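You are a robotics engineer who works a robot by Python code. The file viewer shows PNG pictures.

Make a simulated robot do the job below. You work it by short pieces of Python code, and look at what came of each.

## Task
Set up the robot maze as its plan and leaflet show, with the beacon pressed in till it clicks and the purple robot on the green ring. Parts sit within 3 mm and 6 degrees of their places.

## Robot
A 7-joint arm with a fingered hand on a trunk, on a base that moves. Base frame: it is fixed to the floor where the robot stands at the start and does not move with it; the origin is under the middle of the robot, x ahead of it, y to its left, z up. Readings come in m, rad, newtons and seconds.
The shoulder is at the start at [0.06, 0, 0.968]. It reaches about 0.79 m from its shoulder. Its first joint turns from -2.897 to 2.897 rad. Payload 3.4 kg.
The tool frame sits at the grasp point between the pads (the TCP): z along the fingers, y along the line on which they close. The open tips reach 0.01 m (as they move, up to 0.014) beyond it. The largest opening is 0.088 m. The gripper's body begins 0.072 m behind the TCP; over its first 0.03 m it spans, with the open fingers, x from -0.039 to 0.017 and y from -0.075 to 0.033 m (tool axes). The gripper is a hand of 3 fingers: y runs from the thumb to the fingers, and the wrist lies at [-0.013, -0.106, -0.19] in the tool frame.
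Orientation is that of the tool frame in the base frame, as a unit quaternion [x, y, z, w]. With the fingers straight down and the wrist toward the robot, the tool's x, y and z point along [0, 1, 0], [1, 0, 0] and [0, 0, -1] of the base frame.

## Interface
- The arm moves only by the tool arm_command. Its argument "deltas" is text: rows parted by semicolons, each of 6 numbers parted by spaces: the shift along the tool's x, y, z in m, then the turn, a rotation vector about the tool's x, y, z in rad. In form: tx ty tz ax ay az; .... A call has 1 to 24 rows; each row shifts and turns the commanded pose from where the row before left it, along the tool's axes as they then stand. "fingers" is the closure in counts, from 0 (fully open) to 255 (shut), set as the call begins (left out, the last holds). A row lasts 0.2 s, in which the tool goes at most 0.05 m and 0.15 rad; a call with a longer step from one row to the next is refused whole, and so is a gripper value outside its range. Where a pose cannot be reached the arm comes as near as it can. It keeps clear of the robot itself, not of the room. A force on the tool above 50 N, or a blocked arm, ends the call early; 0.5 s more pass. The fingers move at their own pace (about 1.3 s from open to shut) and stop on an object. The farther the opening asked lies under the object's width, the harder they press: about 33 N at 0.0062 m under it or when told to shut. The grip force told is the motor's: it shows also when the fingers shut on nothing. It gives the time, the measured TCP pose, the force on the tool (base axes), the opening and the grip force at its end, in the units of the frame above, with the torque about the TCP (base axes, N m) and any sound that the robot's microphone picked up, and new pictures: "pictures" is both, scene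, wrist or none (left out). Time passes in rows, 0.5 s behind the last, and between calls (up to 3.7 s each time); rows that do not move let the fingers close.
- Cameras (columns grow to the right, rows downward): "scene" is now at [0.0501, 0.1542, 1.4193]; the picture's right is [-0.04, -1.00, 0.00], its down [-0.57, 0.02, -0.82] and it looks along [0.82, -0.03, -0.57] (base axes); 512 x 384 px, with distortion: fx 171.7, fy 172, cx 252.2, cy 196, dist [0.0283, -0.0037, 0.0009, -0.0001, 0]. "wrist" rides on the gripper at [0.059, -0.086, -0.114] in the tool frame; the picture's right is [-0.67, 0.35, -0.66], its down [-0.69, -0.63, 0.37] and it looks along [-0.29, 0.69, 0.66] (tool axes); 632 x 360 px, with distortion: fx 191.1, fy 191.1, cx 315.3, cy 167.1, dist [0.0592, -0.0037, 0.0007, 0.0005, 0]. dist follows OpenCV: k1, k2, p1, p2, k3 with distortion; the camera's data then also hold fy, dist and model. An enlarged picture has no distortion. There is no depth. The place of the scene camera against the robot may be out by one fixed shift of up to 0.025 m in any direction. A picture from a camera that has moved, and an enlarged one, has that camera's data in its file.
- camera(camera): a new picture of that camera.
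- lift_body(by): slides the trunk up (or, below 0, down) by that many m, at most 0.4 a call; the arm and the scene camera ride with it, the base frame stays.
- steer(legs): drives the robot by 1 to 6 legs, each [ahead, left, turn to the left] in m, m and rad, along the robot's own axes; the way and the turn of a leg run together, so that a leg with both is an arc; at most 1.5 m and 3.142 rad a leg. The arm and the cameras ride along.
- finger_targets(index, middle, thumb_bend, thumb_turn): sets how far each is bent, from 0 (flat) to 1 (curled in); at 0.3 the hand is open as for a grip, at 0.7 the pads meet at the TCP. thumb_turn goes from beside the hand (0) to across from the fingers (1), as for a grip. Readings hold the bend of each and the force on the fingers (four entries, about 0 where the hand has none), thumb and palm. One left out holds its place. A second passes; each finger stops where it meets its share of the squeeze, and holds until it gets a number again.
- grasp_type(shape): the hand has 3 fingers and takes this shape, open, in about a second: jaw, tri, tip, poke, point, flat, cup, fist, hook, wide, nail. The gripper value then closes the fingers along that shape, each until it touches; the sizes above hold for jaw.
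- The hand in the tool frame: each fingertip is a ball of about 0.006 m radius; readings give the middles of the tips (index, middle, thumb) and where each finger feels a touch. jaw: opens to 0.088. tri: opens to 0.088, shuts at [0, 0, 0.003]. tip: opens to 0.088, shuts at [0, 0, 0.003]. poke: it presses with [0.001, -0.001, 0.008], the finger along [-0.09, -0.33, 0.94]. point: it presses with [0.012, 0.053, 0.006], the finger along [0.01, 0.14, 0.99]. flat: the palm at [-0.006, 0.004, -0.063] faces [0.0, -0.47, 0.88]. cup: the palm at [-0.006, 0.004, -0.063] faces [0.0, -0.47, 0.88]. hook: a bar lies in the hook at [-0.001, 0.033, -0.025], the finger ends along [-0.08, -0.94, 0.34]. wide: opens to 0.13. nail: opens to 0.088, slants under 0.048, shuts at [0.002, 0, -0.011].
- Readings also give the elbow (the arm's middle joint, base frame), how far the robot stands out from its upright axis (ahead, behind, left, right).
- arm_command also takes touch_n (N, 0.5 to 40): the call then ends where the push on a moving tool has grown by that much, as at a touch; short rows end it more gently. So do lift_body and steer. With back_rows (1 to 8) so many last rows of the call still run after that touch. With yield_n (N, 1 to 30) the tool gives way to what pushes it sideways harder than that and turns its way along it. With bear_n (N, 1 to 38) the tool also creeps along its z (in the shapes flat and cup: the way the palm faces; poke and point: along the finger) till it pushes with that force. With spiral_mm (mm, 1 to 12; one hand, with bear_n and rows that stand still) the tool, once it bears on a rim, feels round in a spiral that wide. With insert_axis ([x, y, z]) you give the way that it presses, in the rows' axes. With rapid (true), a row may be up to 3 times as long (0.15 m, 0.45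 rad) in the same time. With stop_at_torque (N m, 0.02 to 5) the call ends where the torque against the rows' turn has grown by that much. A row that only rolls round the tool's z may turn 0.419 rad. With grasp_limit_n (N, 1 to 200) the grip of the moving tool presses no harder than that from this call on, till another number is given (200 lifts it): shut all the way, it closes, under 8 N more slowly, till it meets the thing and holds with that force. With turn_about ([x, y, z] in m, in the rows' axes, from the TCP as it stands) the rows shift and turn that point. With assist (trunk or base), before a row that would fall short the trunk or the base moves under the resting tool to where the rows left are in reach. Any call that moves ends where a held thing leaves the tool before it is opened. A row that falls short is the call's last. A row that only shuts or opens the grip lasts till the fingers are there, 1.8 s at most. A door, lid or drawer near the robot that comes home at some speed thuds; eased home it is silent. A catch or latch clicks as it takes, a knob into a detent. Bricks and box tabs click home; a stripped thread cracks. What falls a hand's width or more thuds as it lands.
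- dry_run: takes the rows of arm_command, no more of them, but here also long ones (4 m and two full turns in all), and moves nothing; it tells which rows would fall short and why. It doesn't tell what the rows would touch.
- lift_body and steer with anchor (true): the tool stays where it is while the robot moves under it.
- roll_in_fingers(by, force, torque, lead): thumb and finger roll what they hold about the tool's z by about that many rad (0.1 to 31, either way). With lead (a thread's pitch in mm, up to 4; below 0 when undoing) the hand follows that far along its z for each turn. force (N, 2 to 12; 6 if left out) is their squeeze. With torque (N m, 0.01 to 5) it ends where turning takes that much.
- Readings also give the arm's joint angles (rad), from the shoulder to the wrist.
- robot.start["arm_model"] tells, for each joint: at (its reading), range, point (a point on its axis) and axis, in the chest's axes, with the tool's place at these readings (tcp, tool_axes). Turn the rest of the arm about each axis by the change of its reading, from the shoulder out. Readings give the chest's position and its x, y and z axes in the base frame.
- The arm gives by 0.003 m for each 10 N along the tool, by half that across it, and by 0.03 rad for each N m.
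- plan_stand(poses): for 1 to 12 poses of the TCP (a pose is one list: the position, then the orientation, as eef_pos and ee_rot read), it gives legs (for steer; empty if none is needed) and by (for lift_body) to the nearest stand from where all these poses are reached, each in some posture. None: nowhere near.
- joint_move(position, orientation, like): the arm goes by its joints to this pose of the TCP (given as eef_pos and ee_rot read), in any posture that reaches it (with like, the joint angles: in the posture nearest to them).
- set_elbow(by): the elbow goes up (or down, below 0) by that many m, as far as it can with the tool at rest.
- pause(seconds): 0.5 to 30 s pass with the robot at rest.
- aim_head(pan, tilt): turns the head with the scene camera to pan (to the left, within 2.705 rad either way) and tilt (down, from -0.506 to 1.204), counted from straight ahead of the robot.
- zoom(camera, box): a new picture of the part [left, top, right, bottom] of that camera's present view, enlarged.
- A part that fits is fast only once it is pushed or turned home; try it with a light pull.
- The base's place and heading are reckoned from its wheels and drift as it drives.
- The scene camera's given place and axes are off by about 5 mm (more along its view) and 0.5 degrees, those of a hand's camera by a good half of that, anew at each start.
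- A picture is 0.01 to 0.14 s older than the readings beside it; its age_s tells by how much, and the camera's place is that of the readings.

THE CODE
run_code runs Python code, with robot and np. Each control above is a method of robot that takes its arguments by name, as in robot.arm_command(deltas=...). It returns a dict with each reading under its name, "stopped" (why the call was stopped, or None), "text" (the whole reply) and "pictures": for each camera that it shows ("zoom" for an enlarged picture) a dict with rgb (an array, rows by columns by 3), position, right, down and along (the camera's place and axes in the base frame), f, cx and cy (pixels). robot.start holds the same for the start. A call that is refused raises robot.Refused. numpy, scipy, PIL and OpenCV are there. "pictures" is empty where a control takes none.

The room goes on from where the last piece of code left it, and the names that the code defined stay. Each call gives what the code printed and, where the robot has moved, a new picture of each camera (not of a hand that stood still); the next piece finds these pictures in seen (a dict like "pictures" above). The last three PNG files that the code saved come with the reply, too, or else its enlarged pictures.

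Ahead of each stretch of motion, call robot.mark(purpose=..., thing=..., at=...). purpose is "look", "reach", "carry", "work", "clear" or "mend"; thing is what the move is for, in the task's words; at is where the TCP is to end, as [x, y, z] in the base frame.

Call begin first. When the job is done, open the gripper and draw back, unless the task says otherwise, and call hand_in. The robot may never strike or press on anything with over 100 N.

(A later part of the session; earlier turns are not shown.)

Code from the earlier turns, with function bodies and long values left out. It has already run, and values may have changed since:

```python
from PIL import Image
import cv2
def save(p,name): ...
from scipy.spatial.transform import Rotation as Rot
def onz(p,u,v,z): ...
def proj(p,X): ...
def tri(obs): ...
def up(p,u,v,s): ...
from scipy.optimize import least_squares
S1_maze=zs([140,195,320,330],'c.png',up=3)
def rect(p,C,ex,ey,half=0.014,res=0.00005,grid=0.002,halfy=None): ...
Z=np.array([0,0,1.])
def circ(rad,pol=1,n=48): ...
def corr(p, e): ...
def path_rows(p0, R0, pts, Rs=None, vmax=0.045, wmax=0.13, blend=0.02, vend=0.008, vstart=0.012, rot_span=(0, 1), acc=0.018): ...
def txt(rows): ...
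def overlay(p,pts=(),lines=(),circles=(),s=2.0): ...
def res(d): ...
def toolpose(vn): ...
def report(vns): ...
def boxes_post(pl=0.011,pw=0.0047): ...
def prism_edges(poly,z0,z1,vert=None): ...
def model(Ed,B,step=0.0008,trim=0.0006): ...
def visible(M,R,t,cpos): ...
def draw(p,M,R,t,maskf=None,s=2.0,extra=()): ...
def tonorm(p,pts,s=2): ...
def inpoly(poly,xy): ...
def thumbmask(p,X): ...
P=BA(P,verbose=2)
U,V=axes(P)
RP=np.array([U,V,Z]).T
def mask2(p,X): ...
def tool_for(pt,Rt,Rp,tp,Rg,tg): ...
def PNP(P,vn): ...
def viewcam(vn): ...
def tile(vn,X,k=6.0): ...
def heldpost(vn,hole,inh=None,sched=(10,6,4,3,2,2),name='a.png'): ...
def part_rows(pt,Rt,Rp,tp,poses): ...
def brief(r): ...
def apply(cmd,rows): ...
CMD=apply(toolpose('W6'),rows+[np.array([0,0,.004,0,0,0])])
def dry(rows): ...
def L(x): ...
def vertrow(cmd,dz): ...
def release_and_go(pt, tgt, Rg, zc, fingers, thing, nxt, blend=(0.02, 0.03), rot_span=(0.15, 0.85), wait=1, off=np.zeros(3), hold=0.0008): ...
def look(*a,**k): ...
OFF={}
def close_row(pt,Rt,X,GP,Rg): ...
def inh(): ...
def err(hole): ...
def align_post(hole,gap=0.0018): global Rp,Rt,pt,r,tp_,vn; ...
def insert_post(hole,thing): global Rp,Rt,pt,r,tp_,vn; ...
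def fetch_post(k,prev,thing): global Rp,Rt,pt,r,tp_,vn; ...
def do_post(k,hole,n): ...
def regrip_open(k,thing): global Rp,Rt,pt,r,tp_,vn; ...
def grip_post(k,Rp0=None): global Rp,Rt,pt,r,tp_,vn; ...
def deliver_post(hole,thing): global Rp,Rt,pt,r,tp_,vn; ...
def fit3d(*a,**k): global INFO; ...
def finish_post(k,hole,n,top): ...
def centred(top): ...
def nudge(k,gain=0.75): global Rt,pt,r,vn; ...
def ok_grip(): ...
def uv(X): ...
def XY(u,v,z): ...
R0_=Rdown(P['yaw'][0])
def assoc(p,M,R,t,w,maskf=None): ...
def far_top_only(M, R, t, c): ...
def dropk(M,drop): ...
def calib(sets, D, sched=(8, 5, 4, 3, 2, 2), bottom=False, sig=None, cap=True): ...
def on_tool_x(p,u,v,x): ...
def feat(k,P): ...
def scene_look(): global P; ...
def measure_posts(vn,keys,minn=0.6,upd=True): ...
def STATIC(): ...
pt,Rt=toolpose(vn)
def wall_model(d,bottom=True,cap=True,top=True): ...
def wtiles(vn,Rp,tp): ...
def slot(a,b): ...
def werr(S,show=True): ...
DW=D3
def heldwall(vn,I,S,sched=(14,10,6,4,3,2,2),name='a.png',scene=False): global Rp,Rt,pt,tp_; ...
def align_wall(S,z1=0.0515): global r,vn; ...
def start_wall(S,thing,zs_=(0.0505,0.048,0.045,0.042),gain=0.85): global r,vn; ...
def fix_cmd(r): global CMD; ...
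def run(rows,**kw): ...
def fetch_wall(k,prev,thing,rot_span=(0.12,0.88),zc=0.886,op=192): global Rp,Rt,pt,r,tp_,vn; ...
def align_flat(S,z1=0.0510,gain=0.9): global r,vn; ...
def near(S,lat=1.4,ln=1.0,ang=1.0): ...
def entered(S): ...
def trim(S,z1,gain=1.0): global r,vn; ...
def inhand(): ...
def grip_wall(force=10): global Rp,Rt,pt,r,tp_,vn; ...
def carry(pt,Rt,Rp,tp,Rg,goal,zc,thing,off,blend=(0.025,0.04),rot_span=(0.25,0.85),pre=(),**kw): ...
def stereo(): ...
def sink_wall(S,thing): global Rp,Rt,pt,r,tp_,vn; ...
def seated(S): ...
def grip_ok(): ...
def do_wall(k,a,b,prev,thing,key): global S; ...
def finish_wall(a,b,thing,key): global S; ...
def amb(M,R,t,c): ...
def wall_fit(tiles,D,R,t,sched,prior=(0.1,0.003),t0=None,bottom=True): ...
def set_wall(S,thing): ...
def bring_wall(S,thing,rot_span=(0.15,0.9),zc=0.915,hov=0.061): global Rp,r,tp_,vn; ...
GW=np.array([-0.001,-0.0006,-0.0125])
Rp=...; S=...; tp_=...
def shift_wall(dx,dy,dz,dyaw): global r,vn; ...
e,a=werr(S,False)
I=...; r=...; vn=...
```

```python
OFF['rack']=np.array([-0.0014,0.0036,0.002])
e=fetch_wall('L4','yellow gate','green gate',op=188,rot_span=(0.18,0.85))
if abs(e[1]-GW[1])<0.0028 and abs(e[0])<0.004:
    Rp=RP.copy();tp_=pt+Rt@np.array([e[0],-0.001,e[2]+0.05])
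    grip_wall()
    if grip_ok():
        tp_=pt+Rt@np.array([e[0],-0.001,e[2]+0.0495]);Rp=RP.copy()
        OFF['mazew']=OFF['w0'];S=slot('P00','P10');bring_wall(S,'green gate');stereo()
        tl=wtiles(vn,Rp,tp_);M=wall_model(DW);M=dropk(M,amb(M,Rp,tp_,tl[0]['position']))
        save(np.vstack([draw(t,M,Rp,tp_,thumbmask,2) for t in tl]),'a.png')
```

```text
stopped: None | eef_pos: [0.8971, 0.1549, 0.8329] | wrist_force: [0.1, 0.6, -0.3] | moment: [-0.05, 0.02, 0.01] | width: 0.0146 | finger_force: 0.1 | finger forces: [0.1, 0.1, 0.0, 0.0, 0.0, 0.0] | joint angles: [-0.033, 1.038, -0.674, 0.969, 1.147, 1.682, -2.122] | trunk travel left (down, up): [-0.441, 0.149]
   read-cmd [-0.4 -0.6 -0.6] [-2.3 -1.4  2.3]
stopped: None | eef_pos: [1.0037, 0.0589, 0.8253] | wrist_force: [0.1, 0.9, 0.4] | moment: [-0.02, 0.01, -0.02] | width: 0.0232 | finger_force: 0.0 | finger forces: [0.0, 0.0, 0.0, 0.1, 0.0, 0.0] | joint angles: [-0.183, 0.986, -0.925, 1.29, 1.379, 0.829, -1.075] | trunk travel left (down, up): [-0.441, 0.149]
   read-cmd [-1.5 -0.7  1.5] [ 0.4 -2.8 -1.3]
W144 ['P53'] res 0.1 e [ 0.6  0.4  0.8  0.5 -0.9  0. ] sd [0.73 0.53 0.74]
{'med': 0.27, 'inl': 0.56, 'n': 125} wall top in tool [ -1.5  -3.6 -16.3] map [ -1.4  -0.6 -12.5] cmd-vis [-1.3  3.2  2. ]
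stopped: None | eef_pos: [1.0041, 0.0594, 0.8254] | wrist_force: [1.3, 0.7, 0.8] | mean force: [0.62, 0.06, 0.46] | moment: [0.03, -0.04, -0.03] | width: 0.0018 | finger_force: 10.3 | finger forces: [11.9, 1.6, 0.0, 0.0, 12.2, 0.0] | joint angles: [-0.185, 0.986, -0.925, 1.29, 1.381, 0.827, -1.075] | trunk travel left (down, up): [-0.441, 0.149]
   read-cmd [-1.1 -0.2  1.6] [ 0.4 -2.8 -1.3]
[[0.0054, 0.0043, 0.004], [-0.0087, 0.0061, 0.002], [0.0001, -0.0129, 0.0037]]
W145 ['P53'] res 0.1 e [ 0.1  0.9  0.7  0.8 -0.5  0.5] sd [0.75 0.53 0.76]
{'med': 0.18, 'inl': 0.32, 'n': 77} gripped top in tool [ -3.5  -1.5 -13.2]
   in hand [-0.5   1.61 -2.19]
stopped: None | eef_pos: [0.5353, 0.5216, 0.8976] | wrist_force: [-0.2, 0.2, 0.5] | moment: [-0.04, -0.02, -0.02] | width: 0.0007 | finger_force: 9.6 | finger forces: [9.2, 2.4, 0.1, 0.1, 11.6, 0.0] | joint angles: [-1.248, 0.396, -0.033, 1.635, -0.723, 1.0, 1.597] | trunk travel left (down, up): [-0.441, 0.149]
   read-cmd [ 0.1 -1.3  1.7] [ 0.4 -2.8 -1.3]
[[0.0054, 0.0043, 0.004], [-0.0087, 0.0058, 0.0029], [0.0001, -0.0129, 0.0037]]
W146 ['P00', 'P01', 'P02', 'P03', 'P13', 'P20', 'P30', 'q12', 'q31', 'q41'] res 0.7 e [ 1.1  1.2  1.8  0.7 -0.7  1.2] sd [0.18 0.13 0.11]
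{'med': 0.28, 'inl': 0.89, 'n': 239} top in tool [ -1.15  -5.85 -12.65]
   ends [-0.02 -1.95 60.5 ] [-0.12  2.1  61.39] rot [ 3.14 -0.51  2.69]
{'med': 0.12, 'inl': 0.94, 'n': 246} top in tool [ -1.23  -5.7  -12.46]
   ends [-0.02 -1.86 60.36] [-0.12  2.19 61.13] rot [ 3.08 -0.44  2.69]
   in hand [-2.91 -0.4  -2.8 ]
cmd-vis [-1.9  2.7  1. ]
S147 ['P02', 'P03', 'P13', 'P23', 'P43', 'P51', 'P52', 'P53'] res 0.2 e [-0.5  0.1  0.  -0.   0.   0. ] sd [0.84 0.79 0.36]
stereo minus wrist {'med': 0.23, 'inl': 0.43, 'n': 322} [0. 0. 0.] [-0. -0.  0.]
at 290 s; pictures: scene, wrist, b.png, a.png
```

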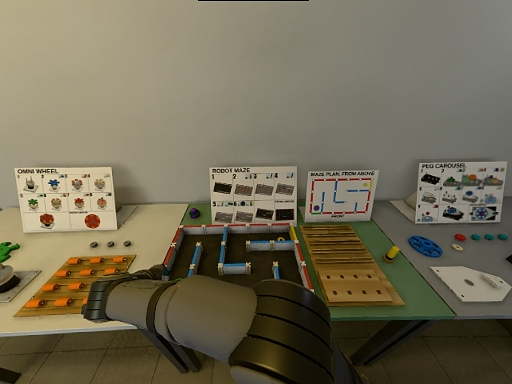

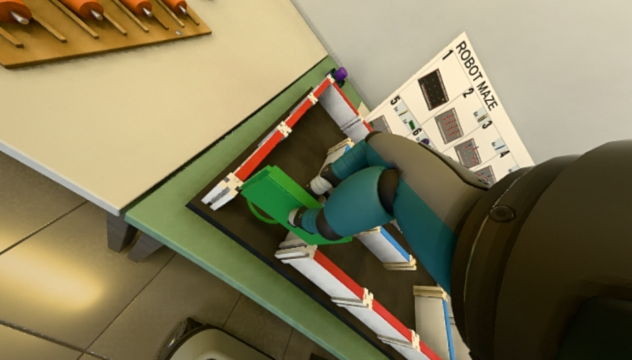

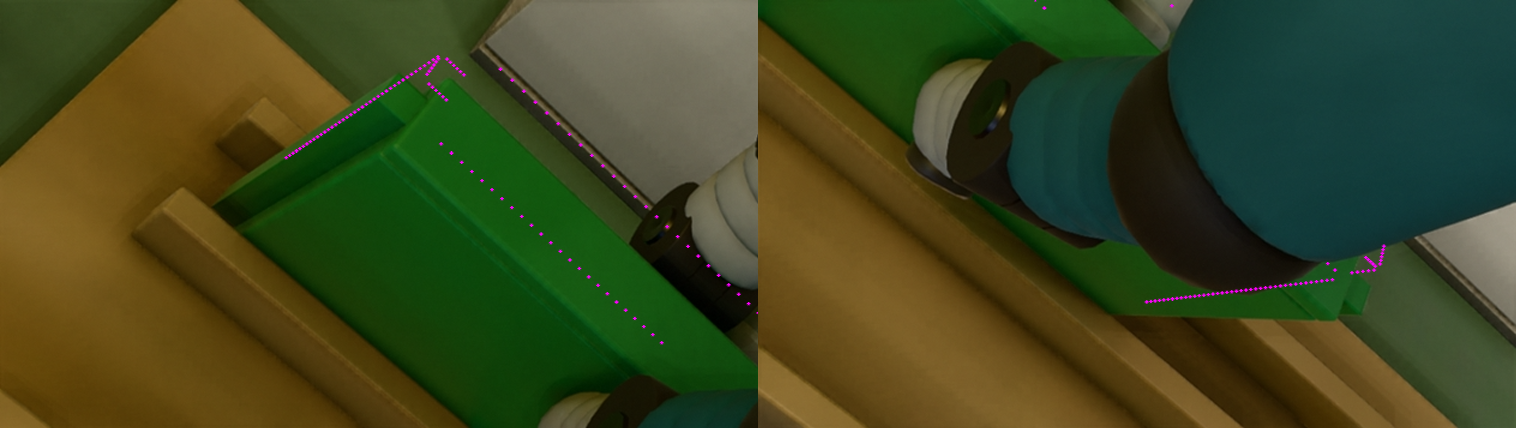

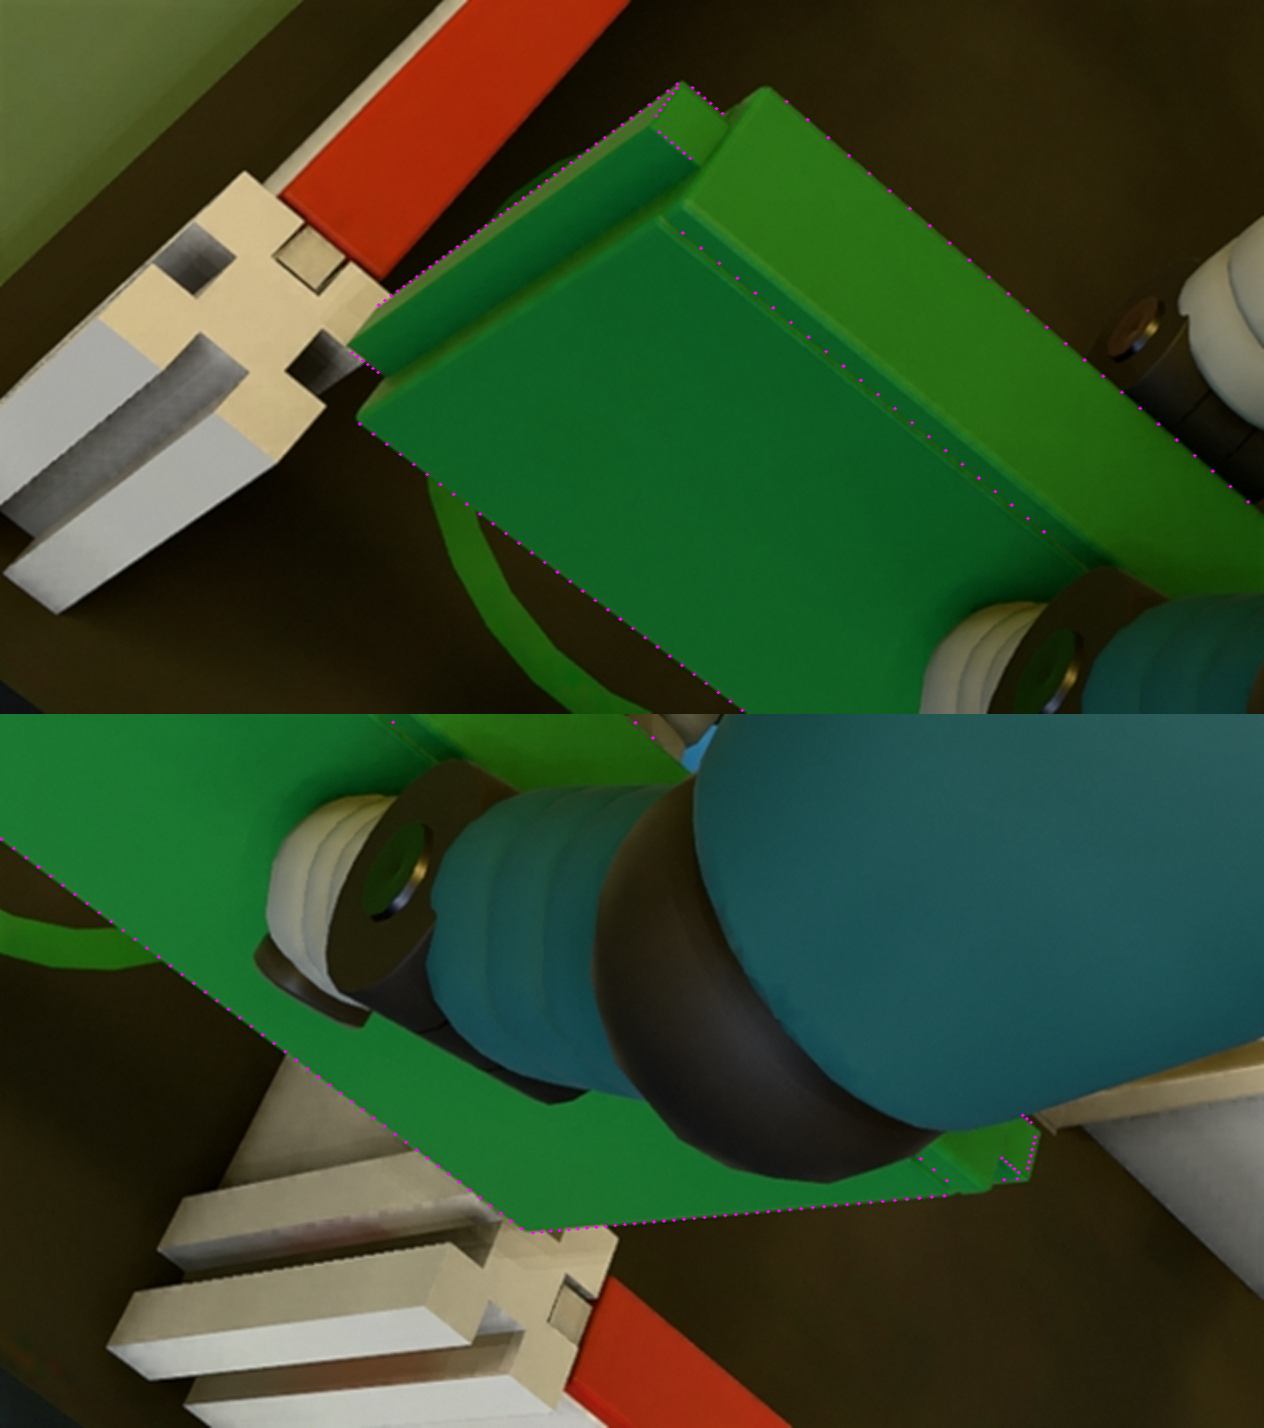

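```python
align_wall(S,0.0512);inhand()
if not near(S,0.7,0.4,1.0) and near(S,3,2,2.5):trim(S,0.0506,0.9);inhand()
if near(S,0.7,0.45,1.0):
    start_wall(S,'green gate',zs_=(0.0495,0.0475,0.045,0.043),gain=0.6)
    if entered(S):sink_wall(S,'green gate');print('SEATED',seated(S))
```

```text
stopped: None | eef_pos: [0.5372, 0.5217, 0.8878] | wrist_force: [0.5, 0.4, -0.5] | moment: [0.03, -0.02, 0.0] | width: 0.0007 | finger_force: 10.3 | finger forces: [8.7, 3.1, 0.0, 0.0, 11.8, 0.0] | joint angles: [-1.218, 0.424, -0.028, 1.609, -0.661, 1.002, 1.587] | trunk travel left (down, up): [-0.441, 0.149]
   read-cmd [ 0.1 -1.2  1.7] [ 3.1 -0.1  1.5]
W148 ['P00', 'P01', 'P02', 'P03', 'P13', 'P20', 'P30', 'q12'] res 0.6 e [ 1.3  1.8  0.5 -0.1 -0.3 -0.4] sd [0.23 0.13 0.12]
{'med': 0.22, 'inl': 0.98, 'n': 243} top in tool [ -0.97  -5.44 -12.45]
   ends [-0.7  -0.42 51.39] [-0.71  0.35 50.7 ] rot [-0.4   0.45  0.51]
   in hand [-2.54 -0.12 -3.19]
stopped: None | eef_pos: [0.5358, 0.5213, 0.8861] | wrist_force: [-0.3, -0.1, -0.8] | moment: [0.0, -0.01, -0.02] | width: 0.0007 | finger_force: 9.8 | finger forces: [8.7, 3.1, 0.0, 0.1, 11.8, 0.0] | joint angles: [-1.229, 0.431, -0.03, 1.602, -0.67, 1.018, 1.6] | trunk travel left (down, up): [-0.441, 0.149]
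   read-cmd [-1.2 -1.1  0.4] [ 2.1 -2.7 -0.3]
W149 ['P00', 'P01', 'P02', 'P03', 'P13', 'P20', 'P30', 'q12'] res 0.5 e [-0.4  1.2  0.9  0.8 -1.6  0.9] sd [0.23 0.13 0.12]
{'med': 0.21, 'inl': 0.97, 'n': 243} top in tool [ -0.97  -5.42 -12.44]
   ends [-0.13 -0.36 49.83] [-0.13 -0.42 50.05] rot [ 0.04 -0.15 -0.04]
   in hand [-2.5  -0.12 -3.16]
stopped: None | eef_pos: [0.5377, 0.5213, 0.8807] | wrist_force: [-0.1, -0.3, -0.3] | moment: [-0.01, 0.01, -0.04] | width: 0.0007 | finger_force: 9.5 | finger forces: [8.6, 3.1, 0.0, 0.1, 11.8, 0.1] | joint angles: [-1.229, 0.44, -0.033, 1.611, -0.677, 1.002, 1.611] | trunk travel left (down, up): [-0.441, 0.149]
   read-cmd [ 0.4 -1.1  2. ] [ 0.8 -3.6 -0.7]
W150 ['P00', 'P01', 'P02', 'P03', 'P13', 'P20', 'P30', 'q12'] res 0.5 e [ 1.9  2.2 -0.2  0.1 -0.7  1.2] sd [0.22 0.13 0.12]
{'med': 0.27, 'inl': 0.96, 'n': 243} top in tool [ -0.96  -5.37 -12.42]
   ends [ 0.14  0.5  44.02] [ 0.14  0.44 44.19] rot [-0.   -0.11 -0.04]
stopped: None | eef_pos: [0.5374, 0.5207, 0.8355] | wrist_force: [0.7, 0.4, 2.6] | moment: [-0.01, 0.01, -0.01] | width: 0.001 | finger_force: 10.0 | finger forces: [9.2, 3.7, 0.0, 0.0, 12.3, 0.0] | joint angles: [-1.243, 0.511, -0.049, 1.66, -0.721, 0.908, 1.702] | trunk travel left (down, up): [-0.441, 0.149]
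   read-cmd [ 0.7 -1.6  2.9] [ 0.5 -5.3 -1.4]
W151 ['P00', 'P01', 'P02', 'P03', 'P13', 'P20', 'q12'] res 0.7 e [-0.2  3.1 -0.8  0.7 -1.3  0.1] sd [0.17 0.12 0.12]
   ends [-0.09  0.13 -0.25] [-0.09  0.08 -0.15] rot [ 0.05 -0.07 -0.03]
SEATED True
at 295 s; pictures: scene, wrist, a.png
```

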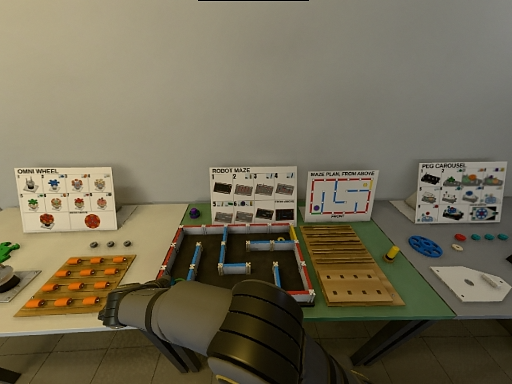

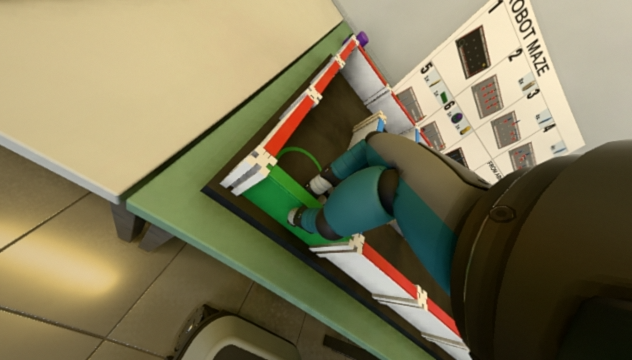

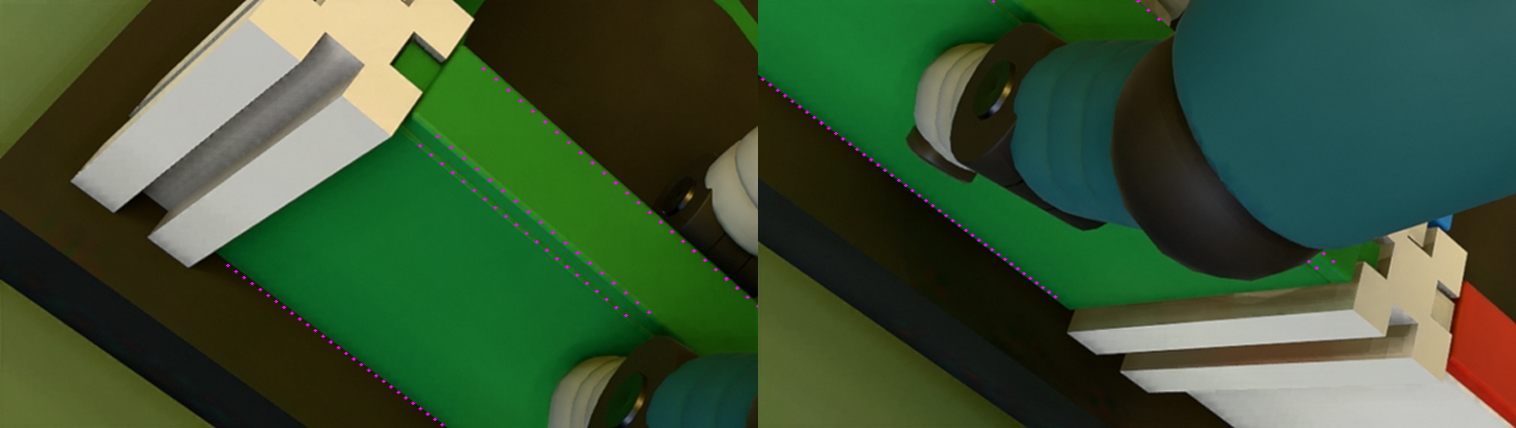

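```python
sv=scene_look()
TB2=tile(sv,XY(0.88,0.16,0.02));TR=tile(sv,XY(0.02,0.45,0.0));TRw=tile(vn,XY(0.02,0.45,0.02))
def crop(p,X,h=70,s=6):
    u,v=proj(p,X)[0];u0,v0=int(u-h),int(v-h);u0=max(u0,0);v0=max(v0,0)
    q=dict(p);q['rgb']=p['rgb'][v0:v0+2*h,u0:u0+2*h].copy();q['cx']=p['cx']-u0;q['cy']=p['cy']-v0;return q
CB=crop(TB2,XY(0.88,0.16,0.02),75);CR=crop(TR,XY(0.02,0.45,0.0),75)
save(np.hstack([cv2.resize(c['rgb'],None,fx=6,fy=6,interpolation=cv2.INTER_CUBIC) for c in (CB,CR)]),'a.png')
Image.fromarray(TRw['rgb']).resize((1264,714),Image.LANCZOS).save('b.png')
```

```text
S152 ['P01', 'P02', 'P03', 'P13', 'P23', 'P43', 'P50', 'P51', 'P52', 'P53'] res 0.4 e [-0.6  0.2 -0.1 -0.2 -0.   0.1] sd [0.74 0.65 0.28]
at 295 s; pictures: a.png, b.png
```

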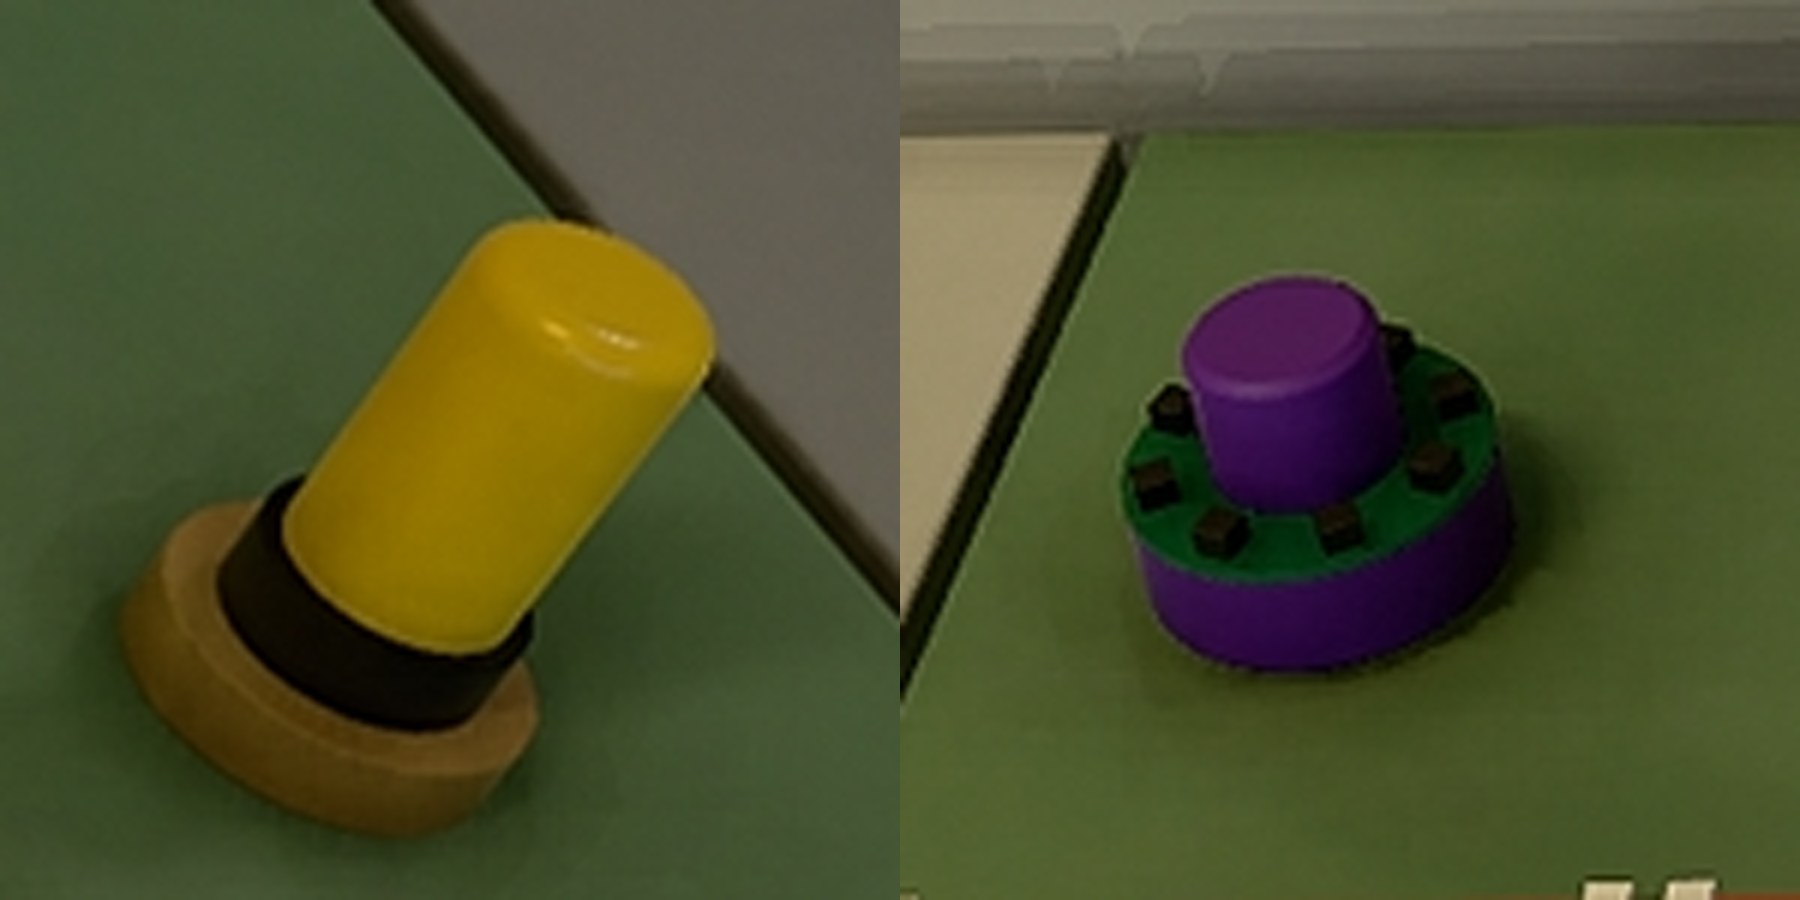

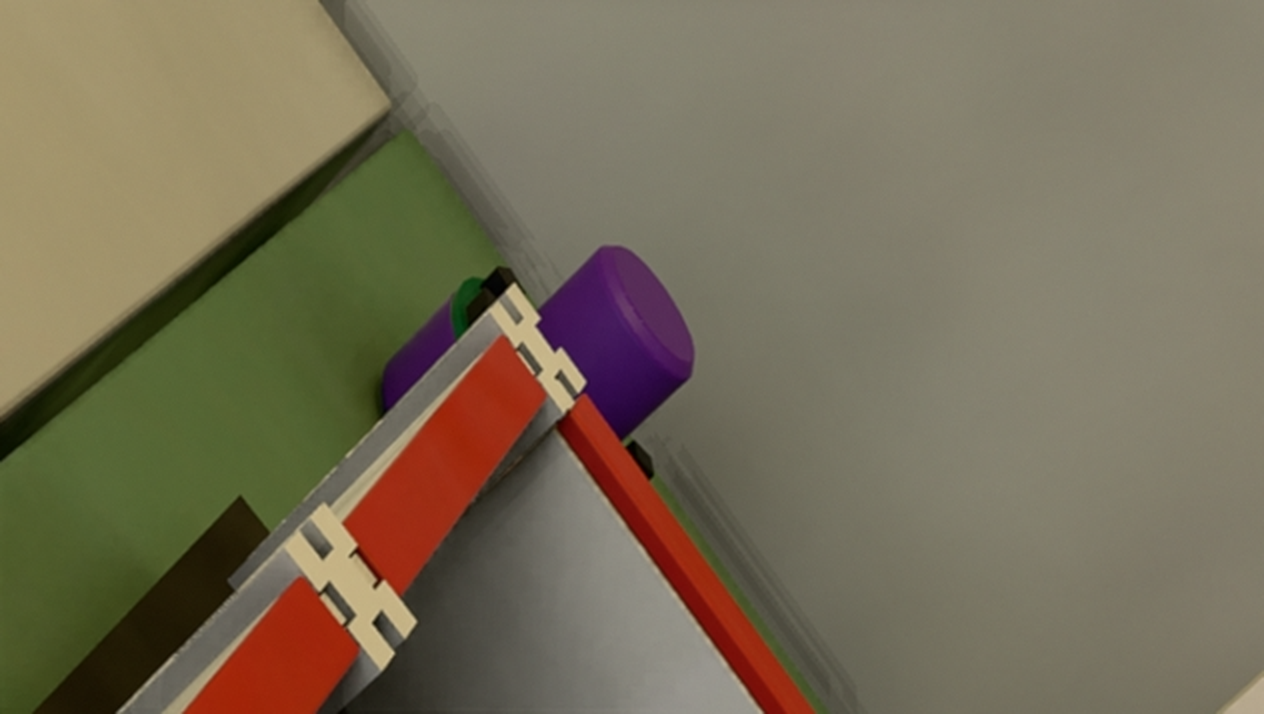

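```python
X,e=tri([up(CR,1147-900,128,6),up(TRw,408,132,2)]);print('table corner',uv(X),e)
X,e=tri([up(CR,1281-900,333,6),up(TRw,652,307,2)]);print('knob top',uv(X),e)
def fitrev(p,s,rings,z0,c0,off=0):
    # rings: name:(points, z guess, r guess, z tie or None, r tie or None)
    names=list(rings)
    def un(x):
        z={n:x[2+2*i] for i,n in enumerate(names)};rr={n:x[3+2*i] for i,n in enumerate(names)};return z,rr
    def res(x):
        z,rr=un(x);o=[]
        for n,(pts,zg,rg,zt,rt) in rings.items():
            for u,v in pts:
                Q=uv(onz(*up(p,u-off,v,s),P['O'][2]+z[n]));o.append(np.linalg.norm(Q[:2]-x[:2])-rr[n])
            if zt is not None:o.append(5*(z[n]-(z0 if zt=='0' else z[zt])))
            if rt is not None:o.append(5*(rr[n]-rr[rt]))
        return np.array(o)
    x0=np.r_[c0,np.ravel([[rings[n][1],rings[n][2]] for n in names])];s_=least_squares(res,x0);z,rr=un(s_.x)
    print('centre',s_.x[:2],'rms',np.std(s_.fun));[print('  ',n,round(z[n],4),round(rr[n],4)) for n in names];return s_.x[:2],z,rr
ZT=-0.018
bc,bz,br=fitrev(CB,6,{'p0':([(120,625),(150,700),(230,775),(330,828),(400,838),(460,820)],ZT,.02,'0',None),
 'p1':([(160,570),(180,520),(230,502),(190,650),(280,730),(400,772),(500,765),(538,715)],-.006,.02,None,'p0'),
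 'c0':([(217,585),(245,645),(320,705),(410,730),(465,722)],-.006,.014,'p1',None),
 'y0':([(283,530),(305,575),(370,630),(450,655),(500,643)],.005,.012,None,None),
 'top':([(480,240),(540,219),(620,238),(690,290),(715,345)],.05,.012,None,'y0')},ZT,[.88,.16])
rc,rz,rr_=fitrev(CR,6,{'b0':([(1150,600),(1200,652),(1280,672),(1380,655),(1470,600),(1512,525)],ZT,.03,'0',None),
 'b1':([(1120,490),(1150,548),(1260,582),(1380,555),(1470,490),(1497,420),(1460,358)],.0,.03,None,'b0'),
 'k0':([(1215,475),(1260,508),(1310,512),(1370,490),(1403,440)],0,.016,'b1',None),
 'k1':([(1183,355),(1230,295),(1295,277),(1360,290),(1380,325)],.03,.016,None,'k0')},ZT,[.02,.45],900)
# green ring on the board
E_RING=np.vstack([circ(0.0365,1,90),circ(0.0325,-1,90)])
t=corr(S1_maze,P['scene']+P['vS1'])
save(rect(t,XY(0.05,0.05,0),U,V,0.05,0.0001,0.01),'a.png')
```

```text
table corner [-0.0422  0.556  -0.019 ] [np.float64(0.0006372653838110144), np.float64(0.0006372653838112192)]
knob top [0.0149 0.4468 0.0273] [np.float64(0.00021527454649699265), np.float64(0.00021527454649690323)]
centre [0.8767 0.1556] rms 0.0002943342639515111
   p0 -0.018 0.0183
   p1 -0.0072 0.0183
   c0 -0.0072 0.0123
   y0 0.0053 0.0108
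   top 0.0536 0.0108
centre [0.0131 0.4508] rms 0.00042737753121097283
   b0 -0.018 0.0274
   b1 0.0002 0.0274
   k0 0.0002 0.0137
   k1 0.0233 0.0137
at 295 s; pictures: a.png
```

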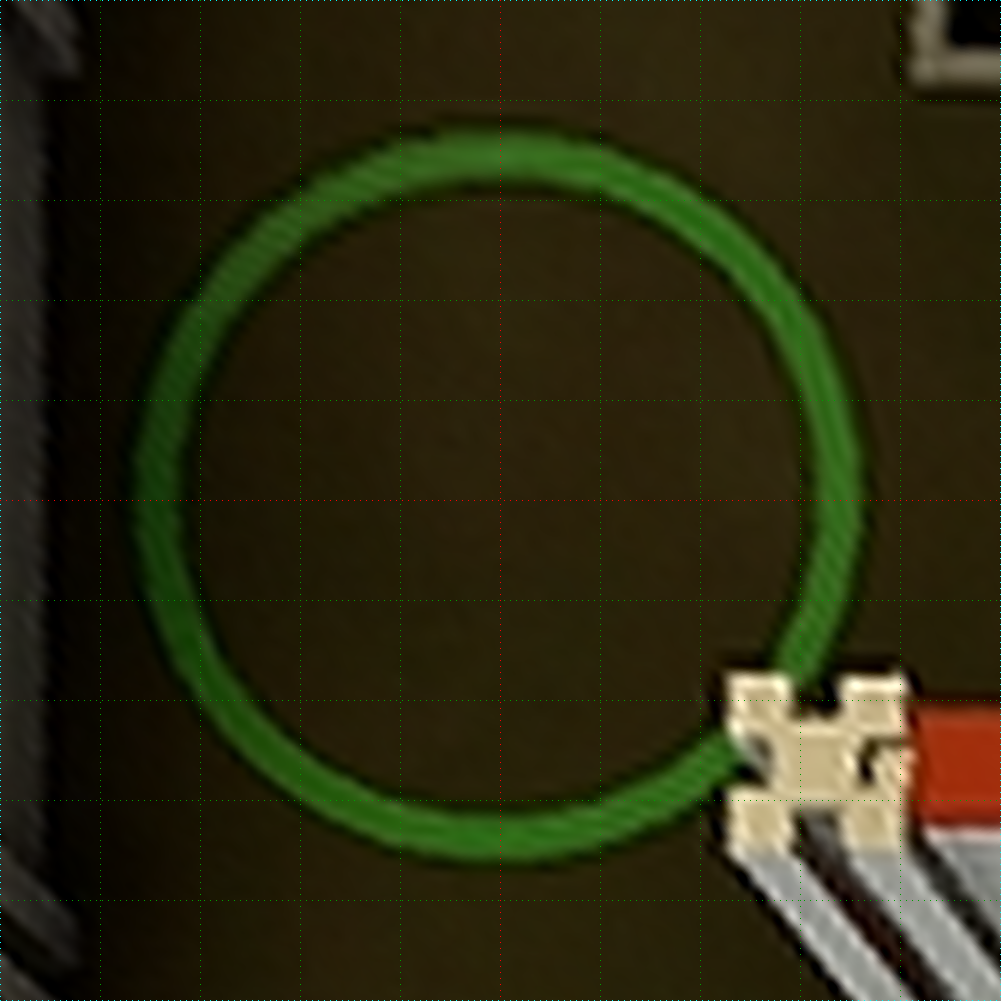

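```python
import inspect
s=robot.camera(camera='scene')['pictures']['scene']
im=cv2.resize(s['rgb'],None,fx=2.5,fy=2.5,interpolation=cv2.INTER_CUBIC);save(im,'s.png')
for k,X in dict(leaf=XY(0.33,0.39,0.11),plan=XY(0.77,0.42,0.1),beacon=XY(0.8767,0.1556,0.02),rob=XY(0.014,0.449,0),bh=feat('bh',P)).items():print(k,proj(s,X))
w=robot.camera(camera='wrist')['pictures']['wrist'];save(cv2.resize(w['rgb'],None,fx=2,fy=2,interpolation=cv2.INTER_CUBIC),'w.png')
```

```text
leaf [[253.2085 205.6536]]
plan [[340.9235 202.1221]]
beacon [[392.3118 258.0339]]
rob [[194.0944 215.9746]]
bh [[280.8981 243.7482]]
at 295 s; pictures: s.png, w.png
```

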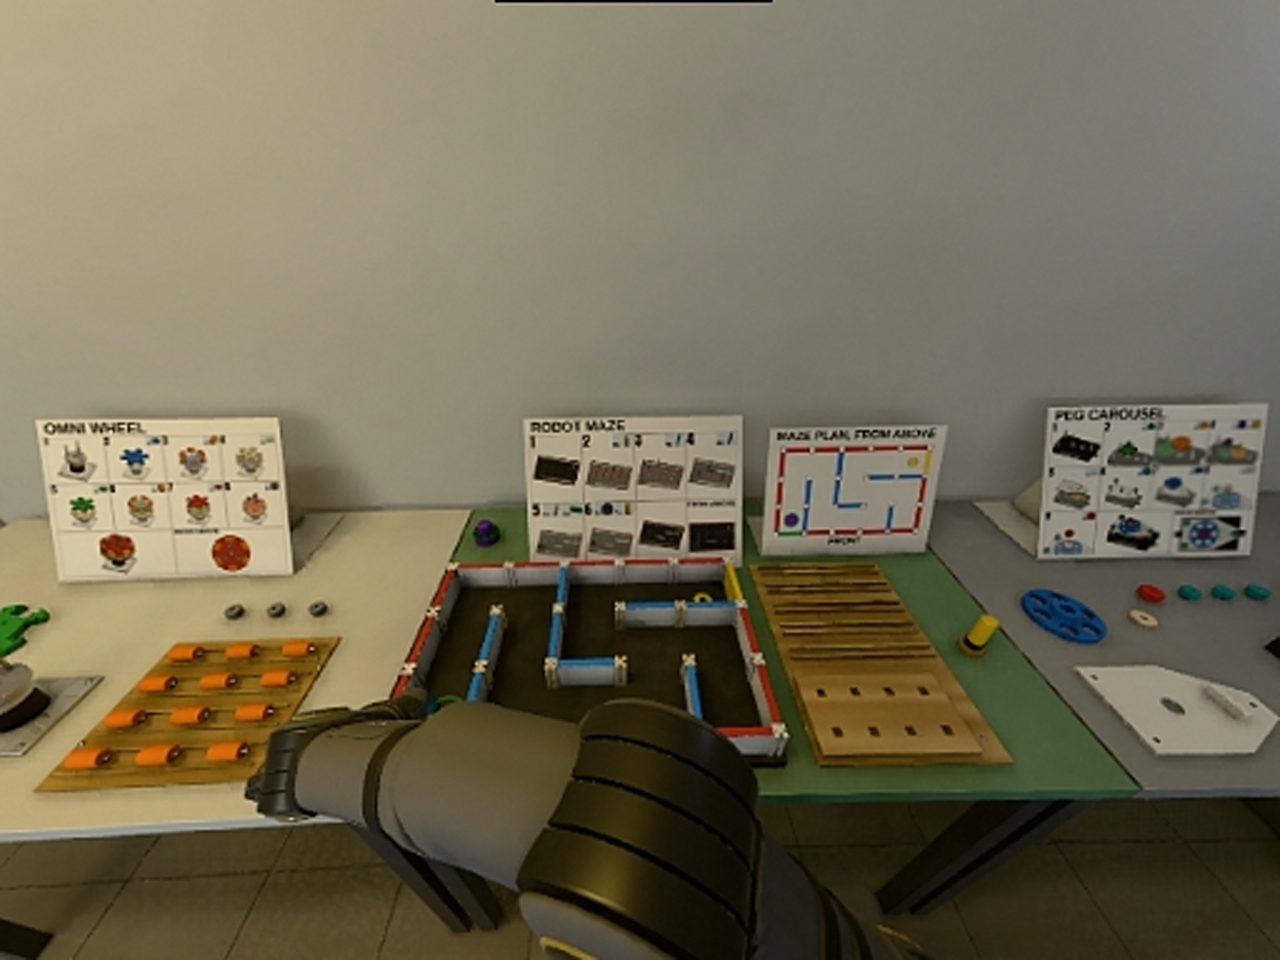

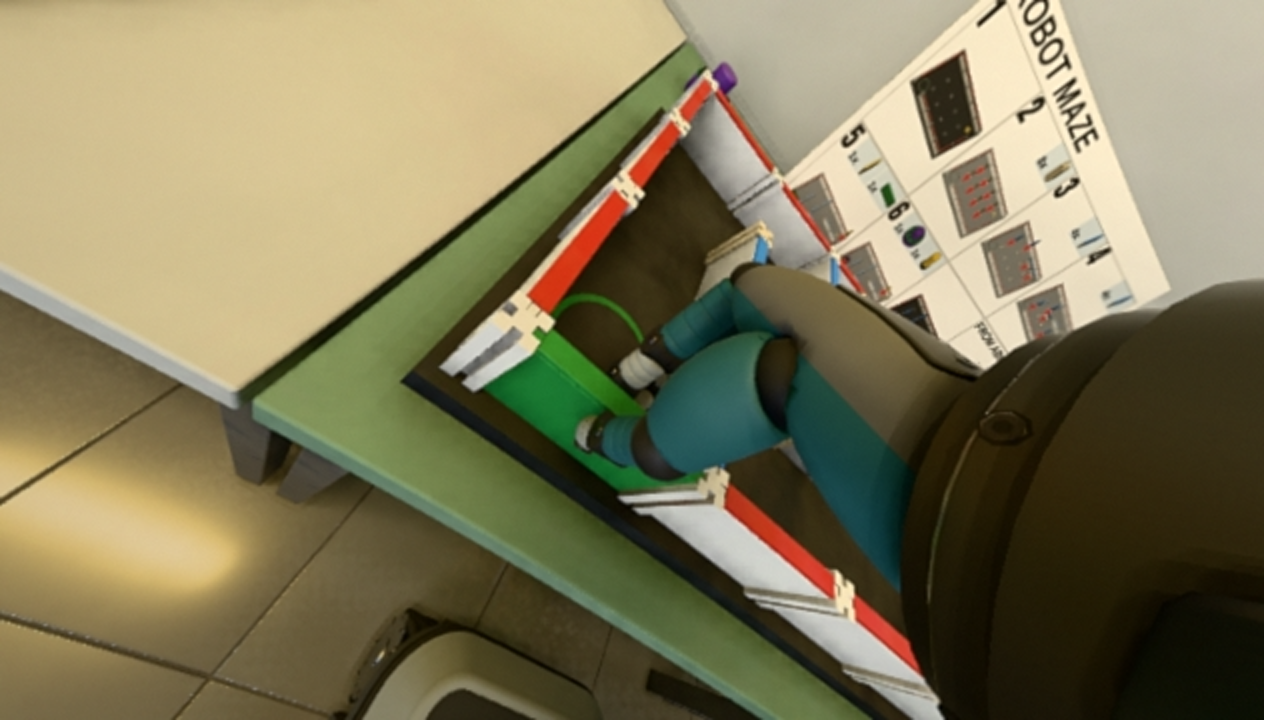

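```python
BE=np.array([0.8767,0.1556])
pin=np.array([-0.0018,-0.001,0])
gB=XY(BE[0],BE[1],0.039)-R0_@pin
pre=gB+Z*0.022+OFF['rack']
r0=[vertrow(CMD,0.0004),np.zeros(6)];c=apply(CMD,r0)
zc=0.895
mid=XY(0.463,0.125,0);mid[2]=zc
rows,ps=path_rows(c[0],c[1],[np.r_[c[0][:2],zc],mid,np.r_[pre[:2],zc],pre],R0_,vmax=0.0495,blend=[0.03,0.2,0.03],vstart=0.014,acc=0.018,vend=0.008)
print(len(rows));print(np.array([uv(p) for p in ps]))
print(robot.dry_run(deltas=txt(rows[:24]))['text'])
```

```text
22
[[0.0463 0.0035 0.0497]
 [0.0477 0.0039 0.08  ]
 [0.0847 0.0147 0.0984]
 [0.1298 0.0278 0.0984]
 [0.1749 0.041  0.0984]
 [0.2201 0.0542 0.0984]
 [0.2652 0.0673 0.0984]
 [0.3104 0.08   0.0984]
 [0.3559 0.0916 0.0984]
 [0.4017 0.1022 0.0984]
 [0.4477 0.1116 0.0984]
 [0.494  0.1198 0.0984]
 [0.5405 0.1269 0.0984]
 [0.5871 0.133  0.0984]
 [0.6338 0.1378 0.0984]
 [0.6806 0.1417 0.0984]
 [0.7275 0.1453 0.0984]
 [0.7743 0.1488 0.0984]
 [0.8212 0.1524 0.0984]
 [0.8616 0.1555 0.0925]
 [0.8709 0.1562 0.0706]
 [0.8711 0.1563 0.063 ]]
every row is in reach
fingertips at the last pose, as now bent (base frame): [[0.914, -0.222, 0.855], [0.92, -0.235, 0.857], [0.9, -0.231, 0.856]]
at 295 s; pictures: scene, wrist
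```

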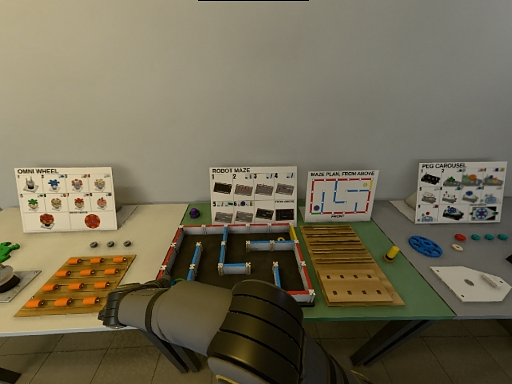

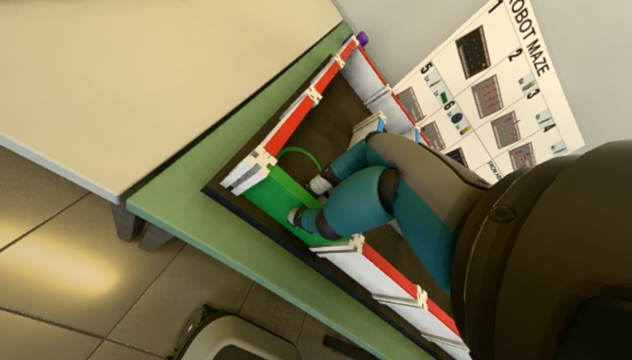

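```python
robot.mark(purpose='clear',thing='green gate',at=L(pt))
r=run(r0,fingers=133)
robot.mark(purpose='reach',thing='beacon',at=L(gB))
r=run(rows)
vn=look(r);pt,Rt=toolpose(vn)
print(uv(pt),(CMD[0]-pt)*1000,Rot.from_matrix(R0_.T@Rt).as_rotvec())
tB=tile(vn,XY(BE[0],BE[1],0.025),k=4.0)
def ring3(C,r_,n=40):
    a=np.linspace(0,2*np.pi,n);return C+r_*(np.cos(a)[:,None]*U+np.sin(a)[:,None]*V)
print(tB['rgb'].shape)
save(overlay(tB,lines=[ring3(XY(*BE,0.055),0.0108),ring3(XY(*BE,0.005),0.0123),ring3(XY(*BE,-0.0072),0.0183)],s=2),'b.png')
save(cv2.resize(tB['rgb'],None,fx=2,fy=2,interpolation=cv2.INTER_CUBIC),'b2.png')
```

```text
stopped: None | eef_pos: [0.5366, 0.5208, 0.8335] | wrist_force: [-0.4, -0.3, -0.7] | moment: [0.01, 0.03, -0.01] | width: 0.0414 | finger_force: 0.1 | finger forces: [0.1, 0.0, 0.0, 0.1, 0.0, 0.1] | joint angles: [-1.243, 0.513, -0.049, 1.66, -0.721, 0.906, 1.703] | trunk travel left (down, up): [-0.441, 0.149]
   read-cmd [-0.1 -1.5  0.5] [-2.3 -5.6  1.4]
stopped: None | eef_pos: [0.9119, -0.2279, 0.858] | wrist_force: [-0.1, -0.3, 1.0] | moment: [0.03, 0.01, -0.02] | width: 0.0414 | finger_force: 0.1 | finger forces: [0.0, 0.1, 0.0, 0.0, 0.0, 0.1] | joint angles: [-1.6, -1.175, -1.888, 1.107, -0.7, 0.941, -0.648] | trunk travel left (down, up): [-0.441, 0.149]
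   read-cmd [-0.1 -0.1 -1.6] [ 1.6 -1.2 -1.3]
NO FEATURES
[0.873  0.1572 0.0588] [-1.4117  1.5726  4.2065] [0.0006 0.0035 0.0022]
(357, 632, 3)
at 302 s; pictures: scene, wrist, b.png, b2.png
```

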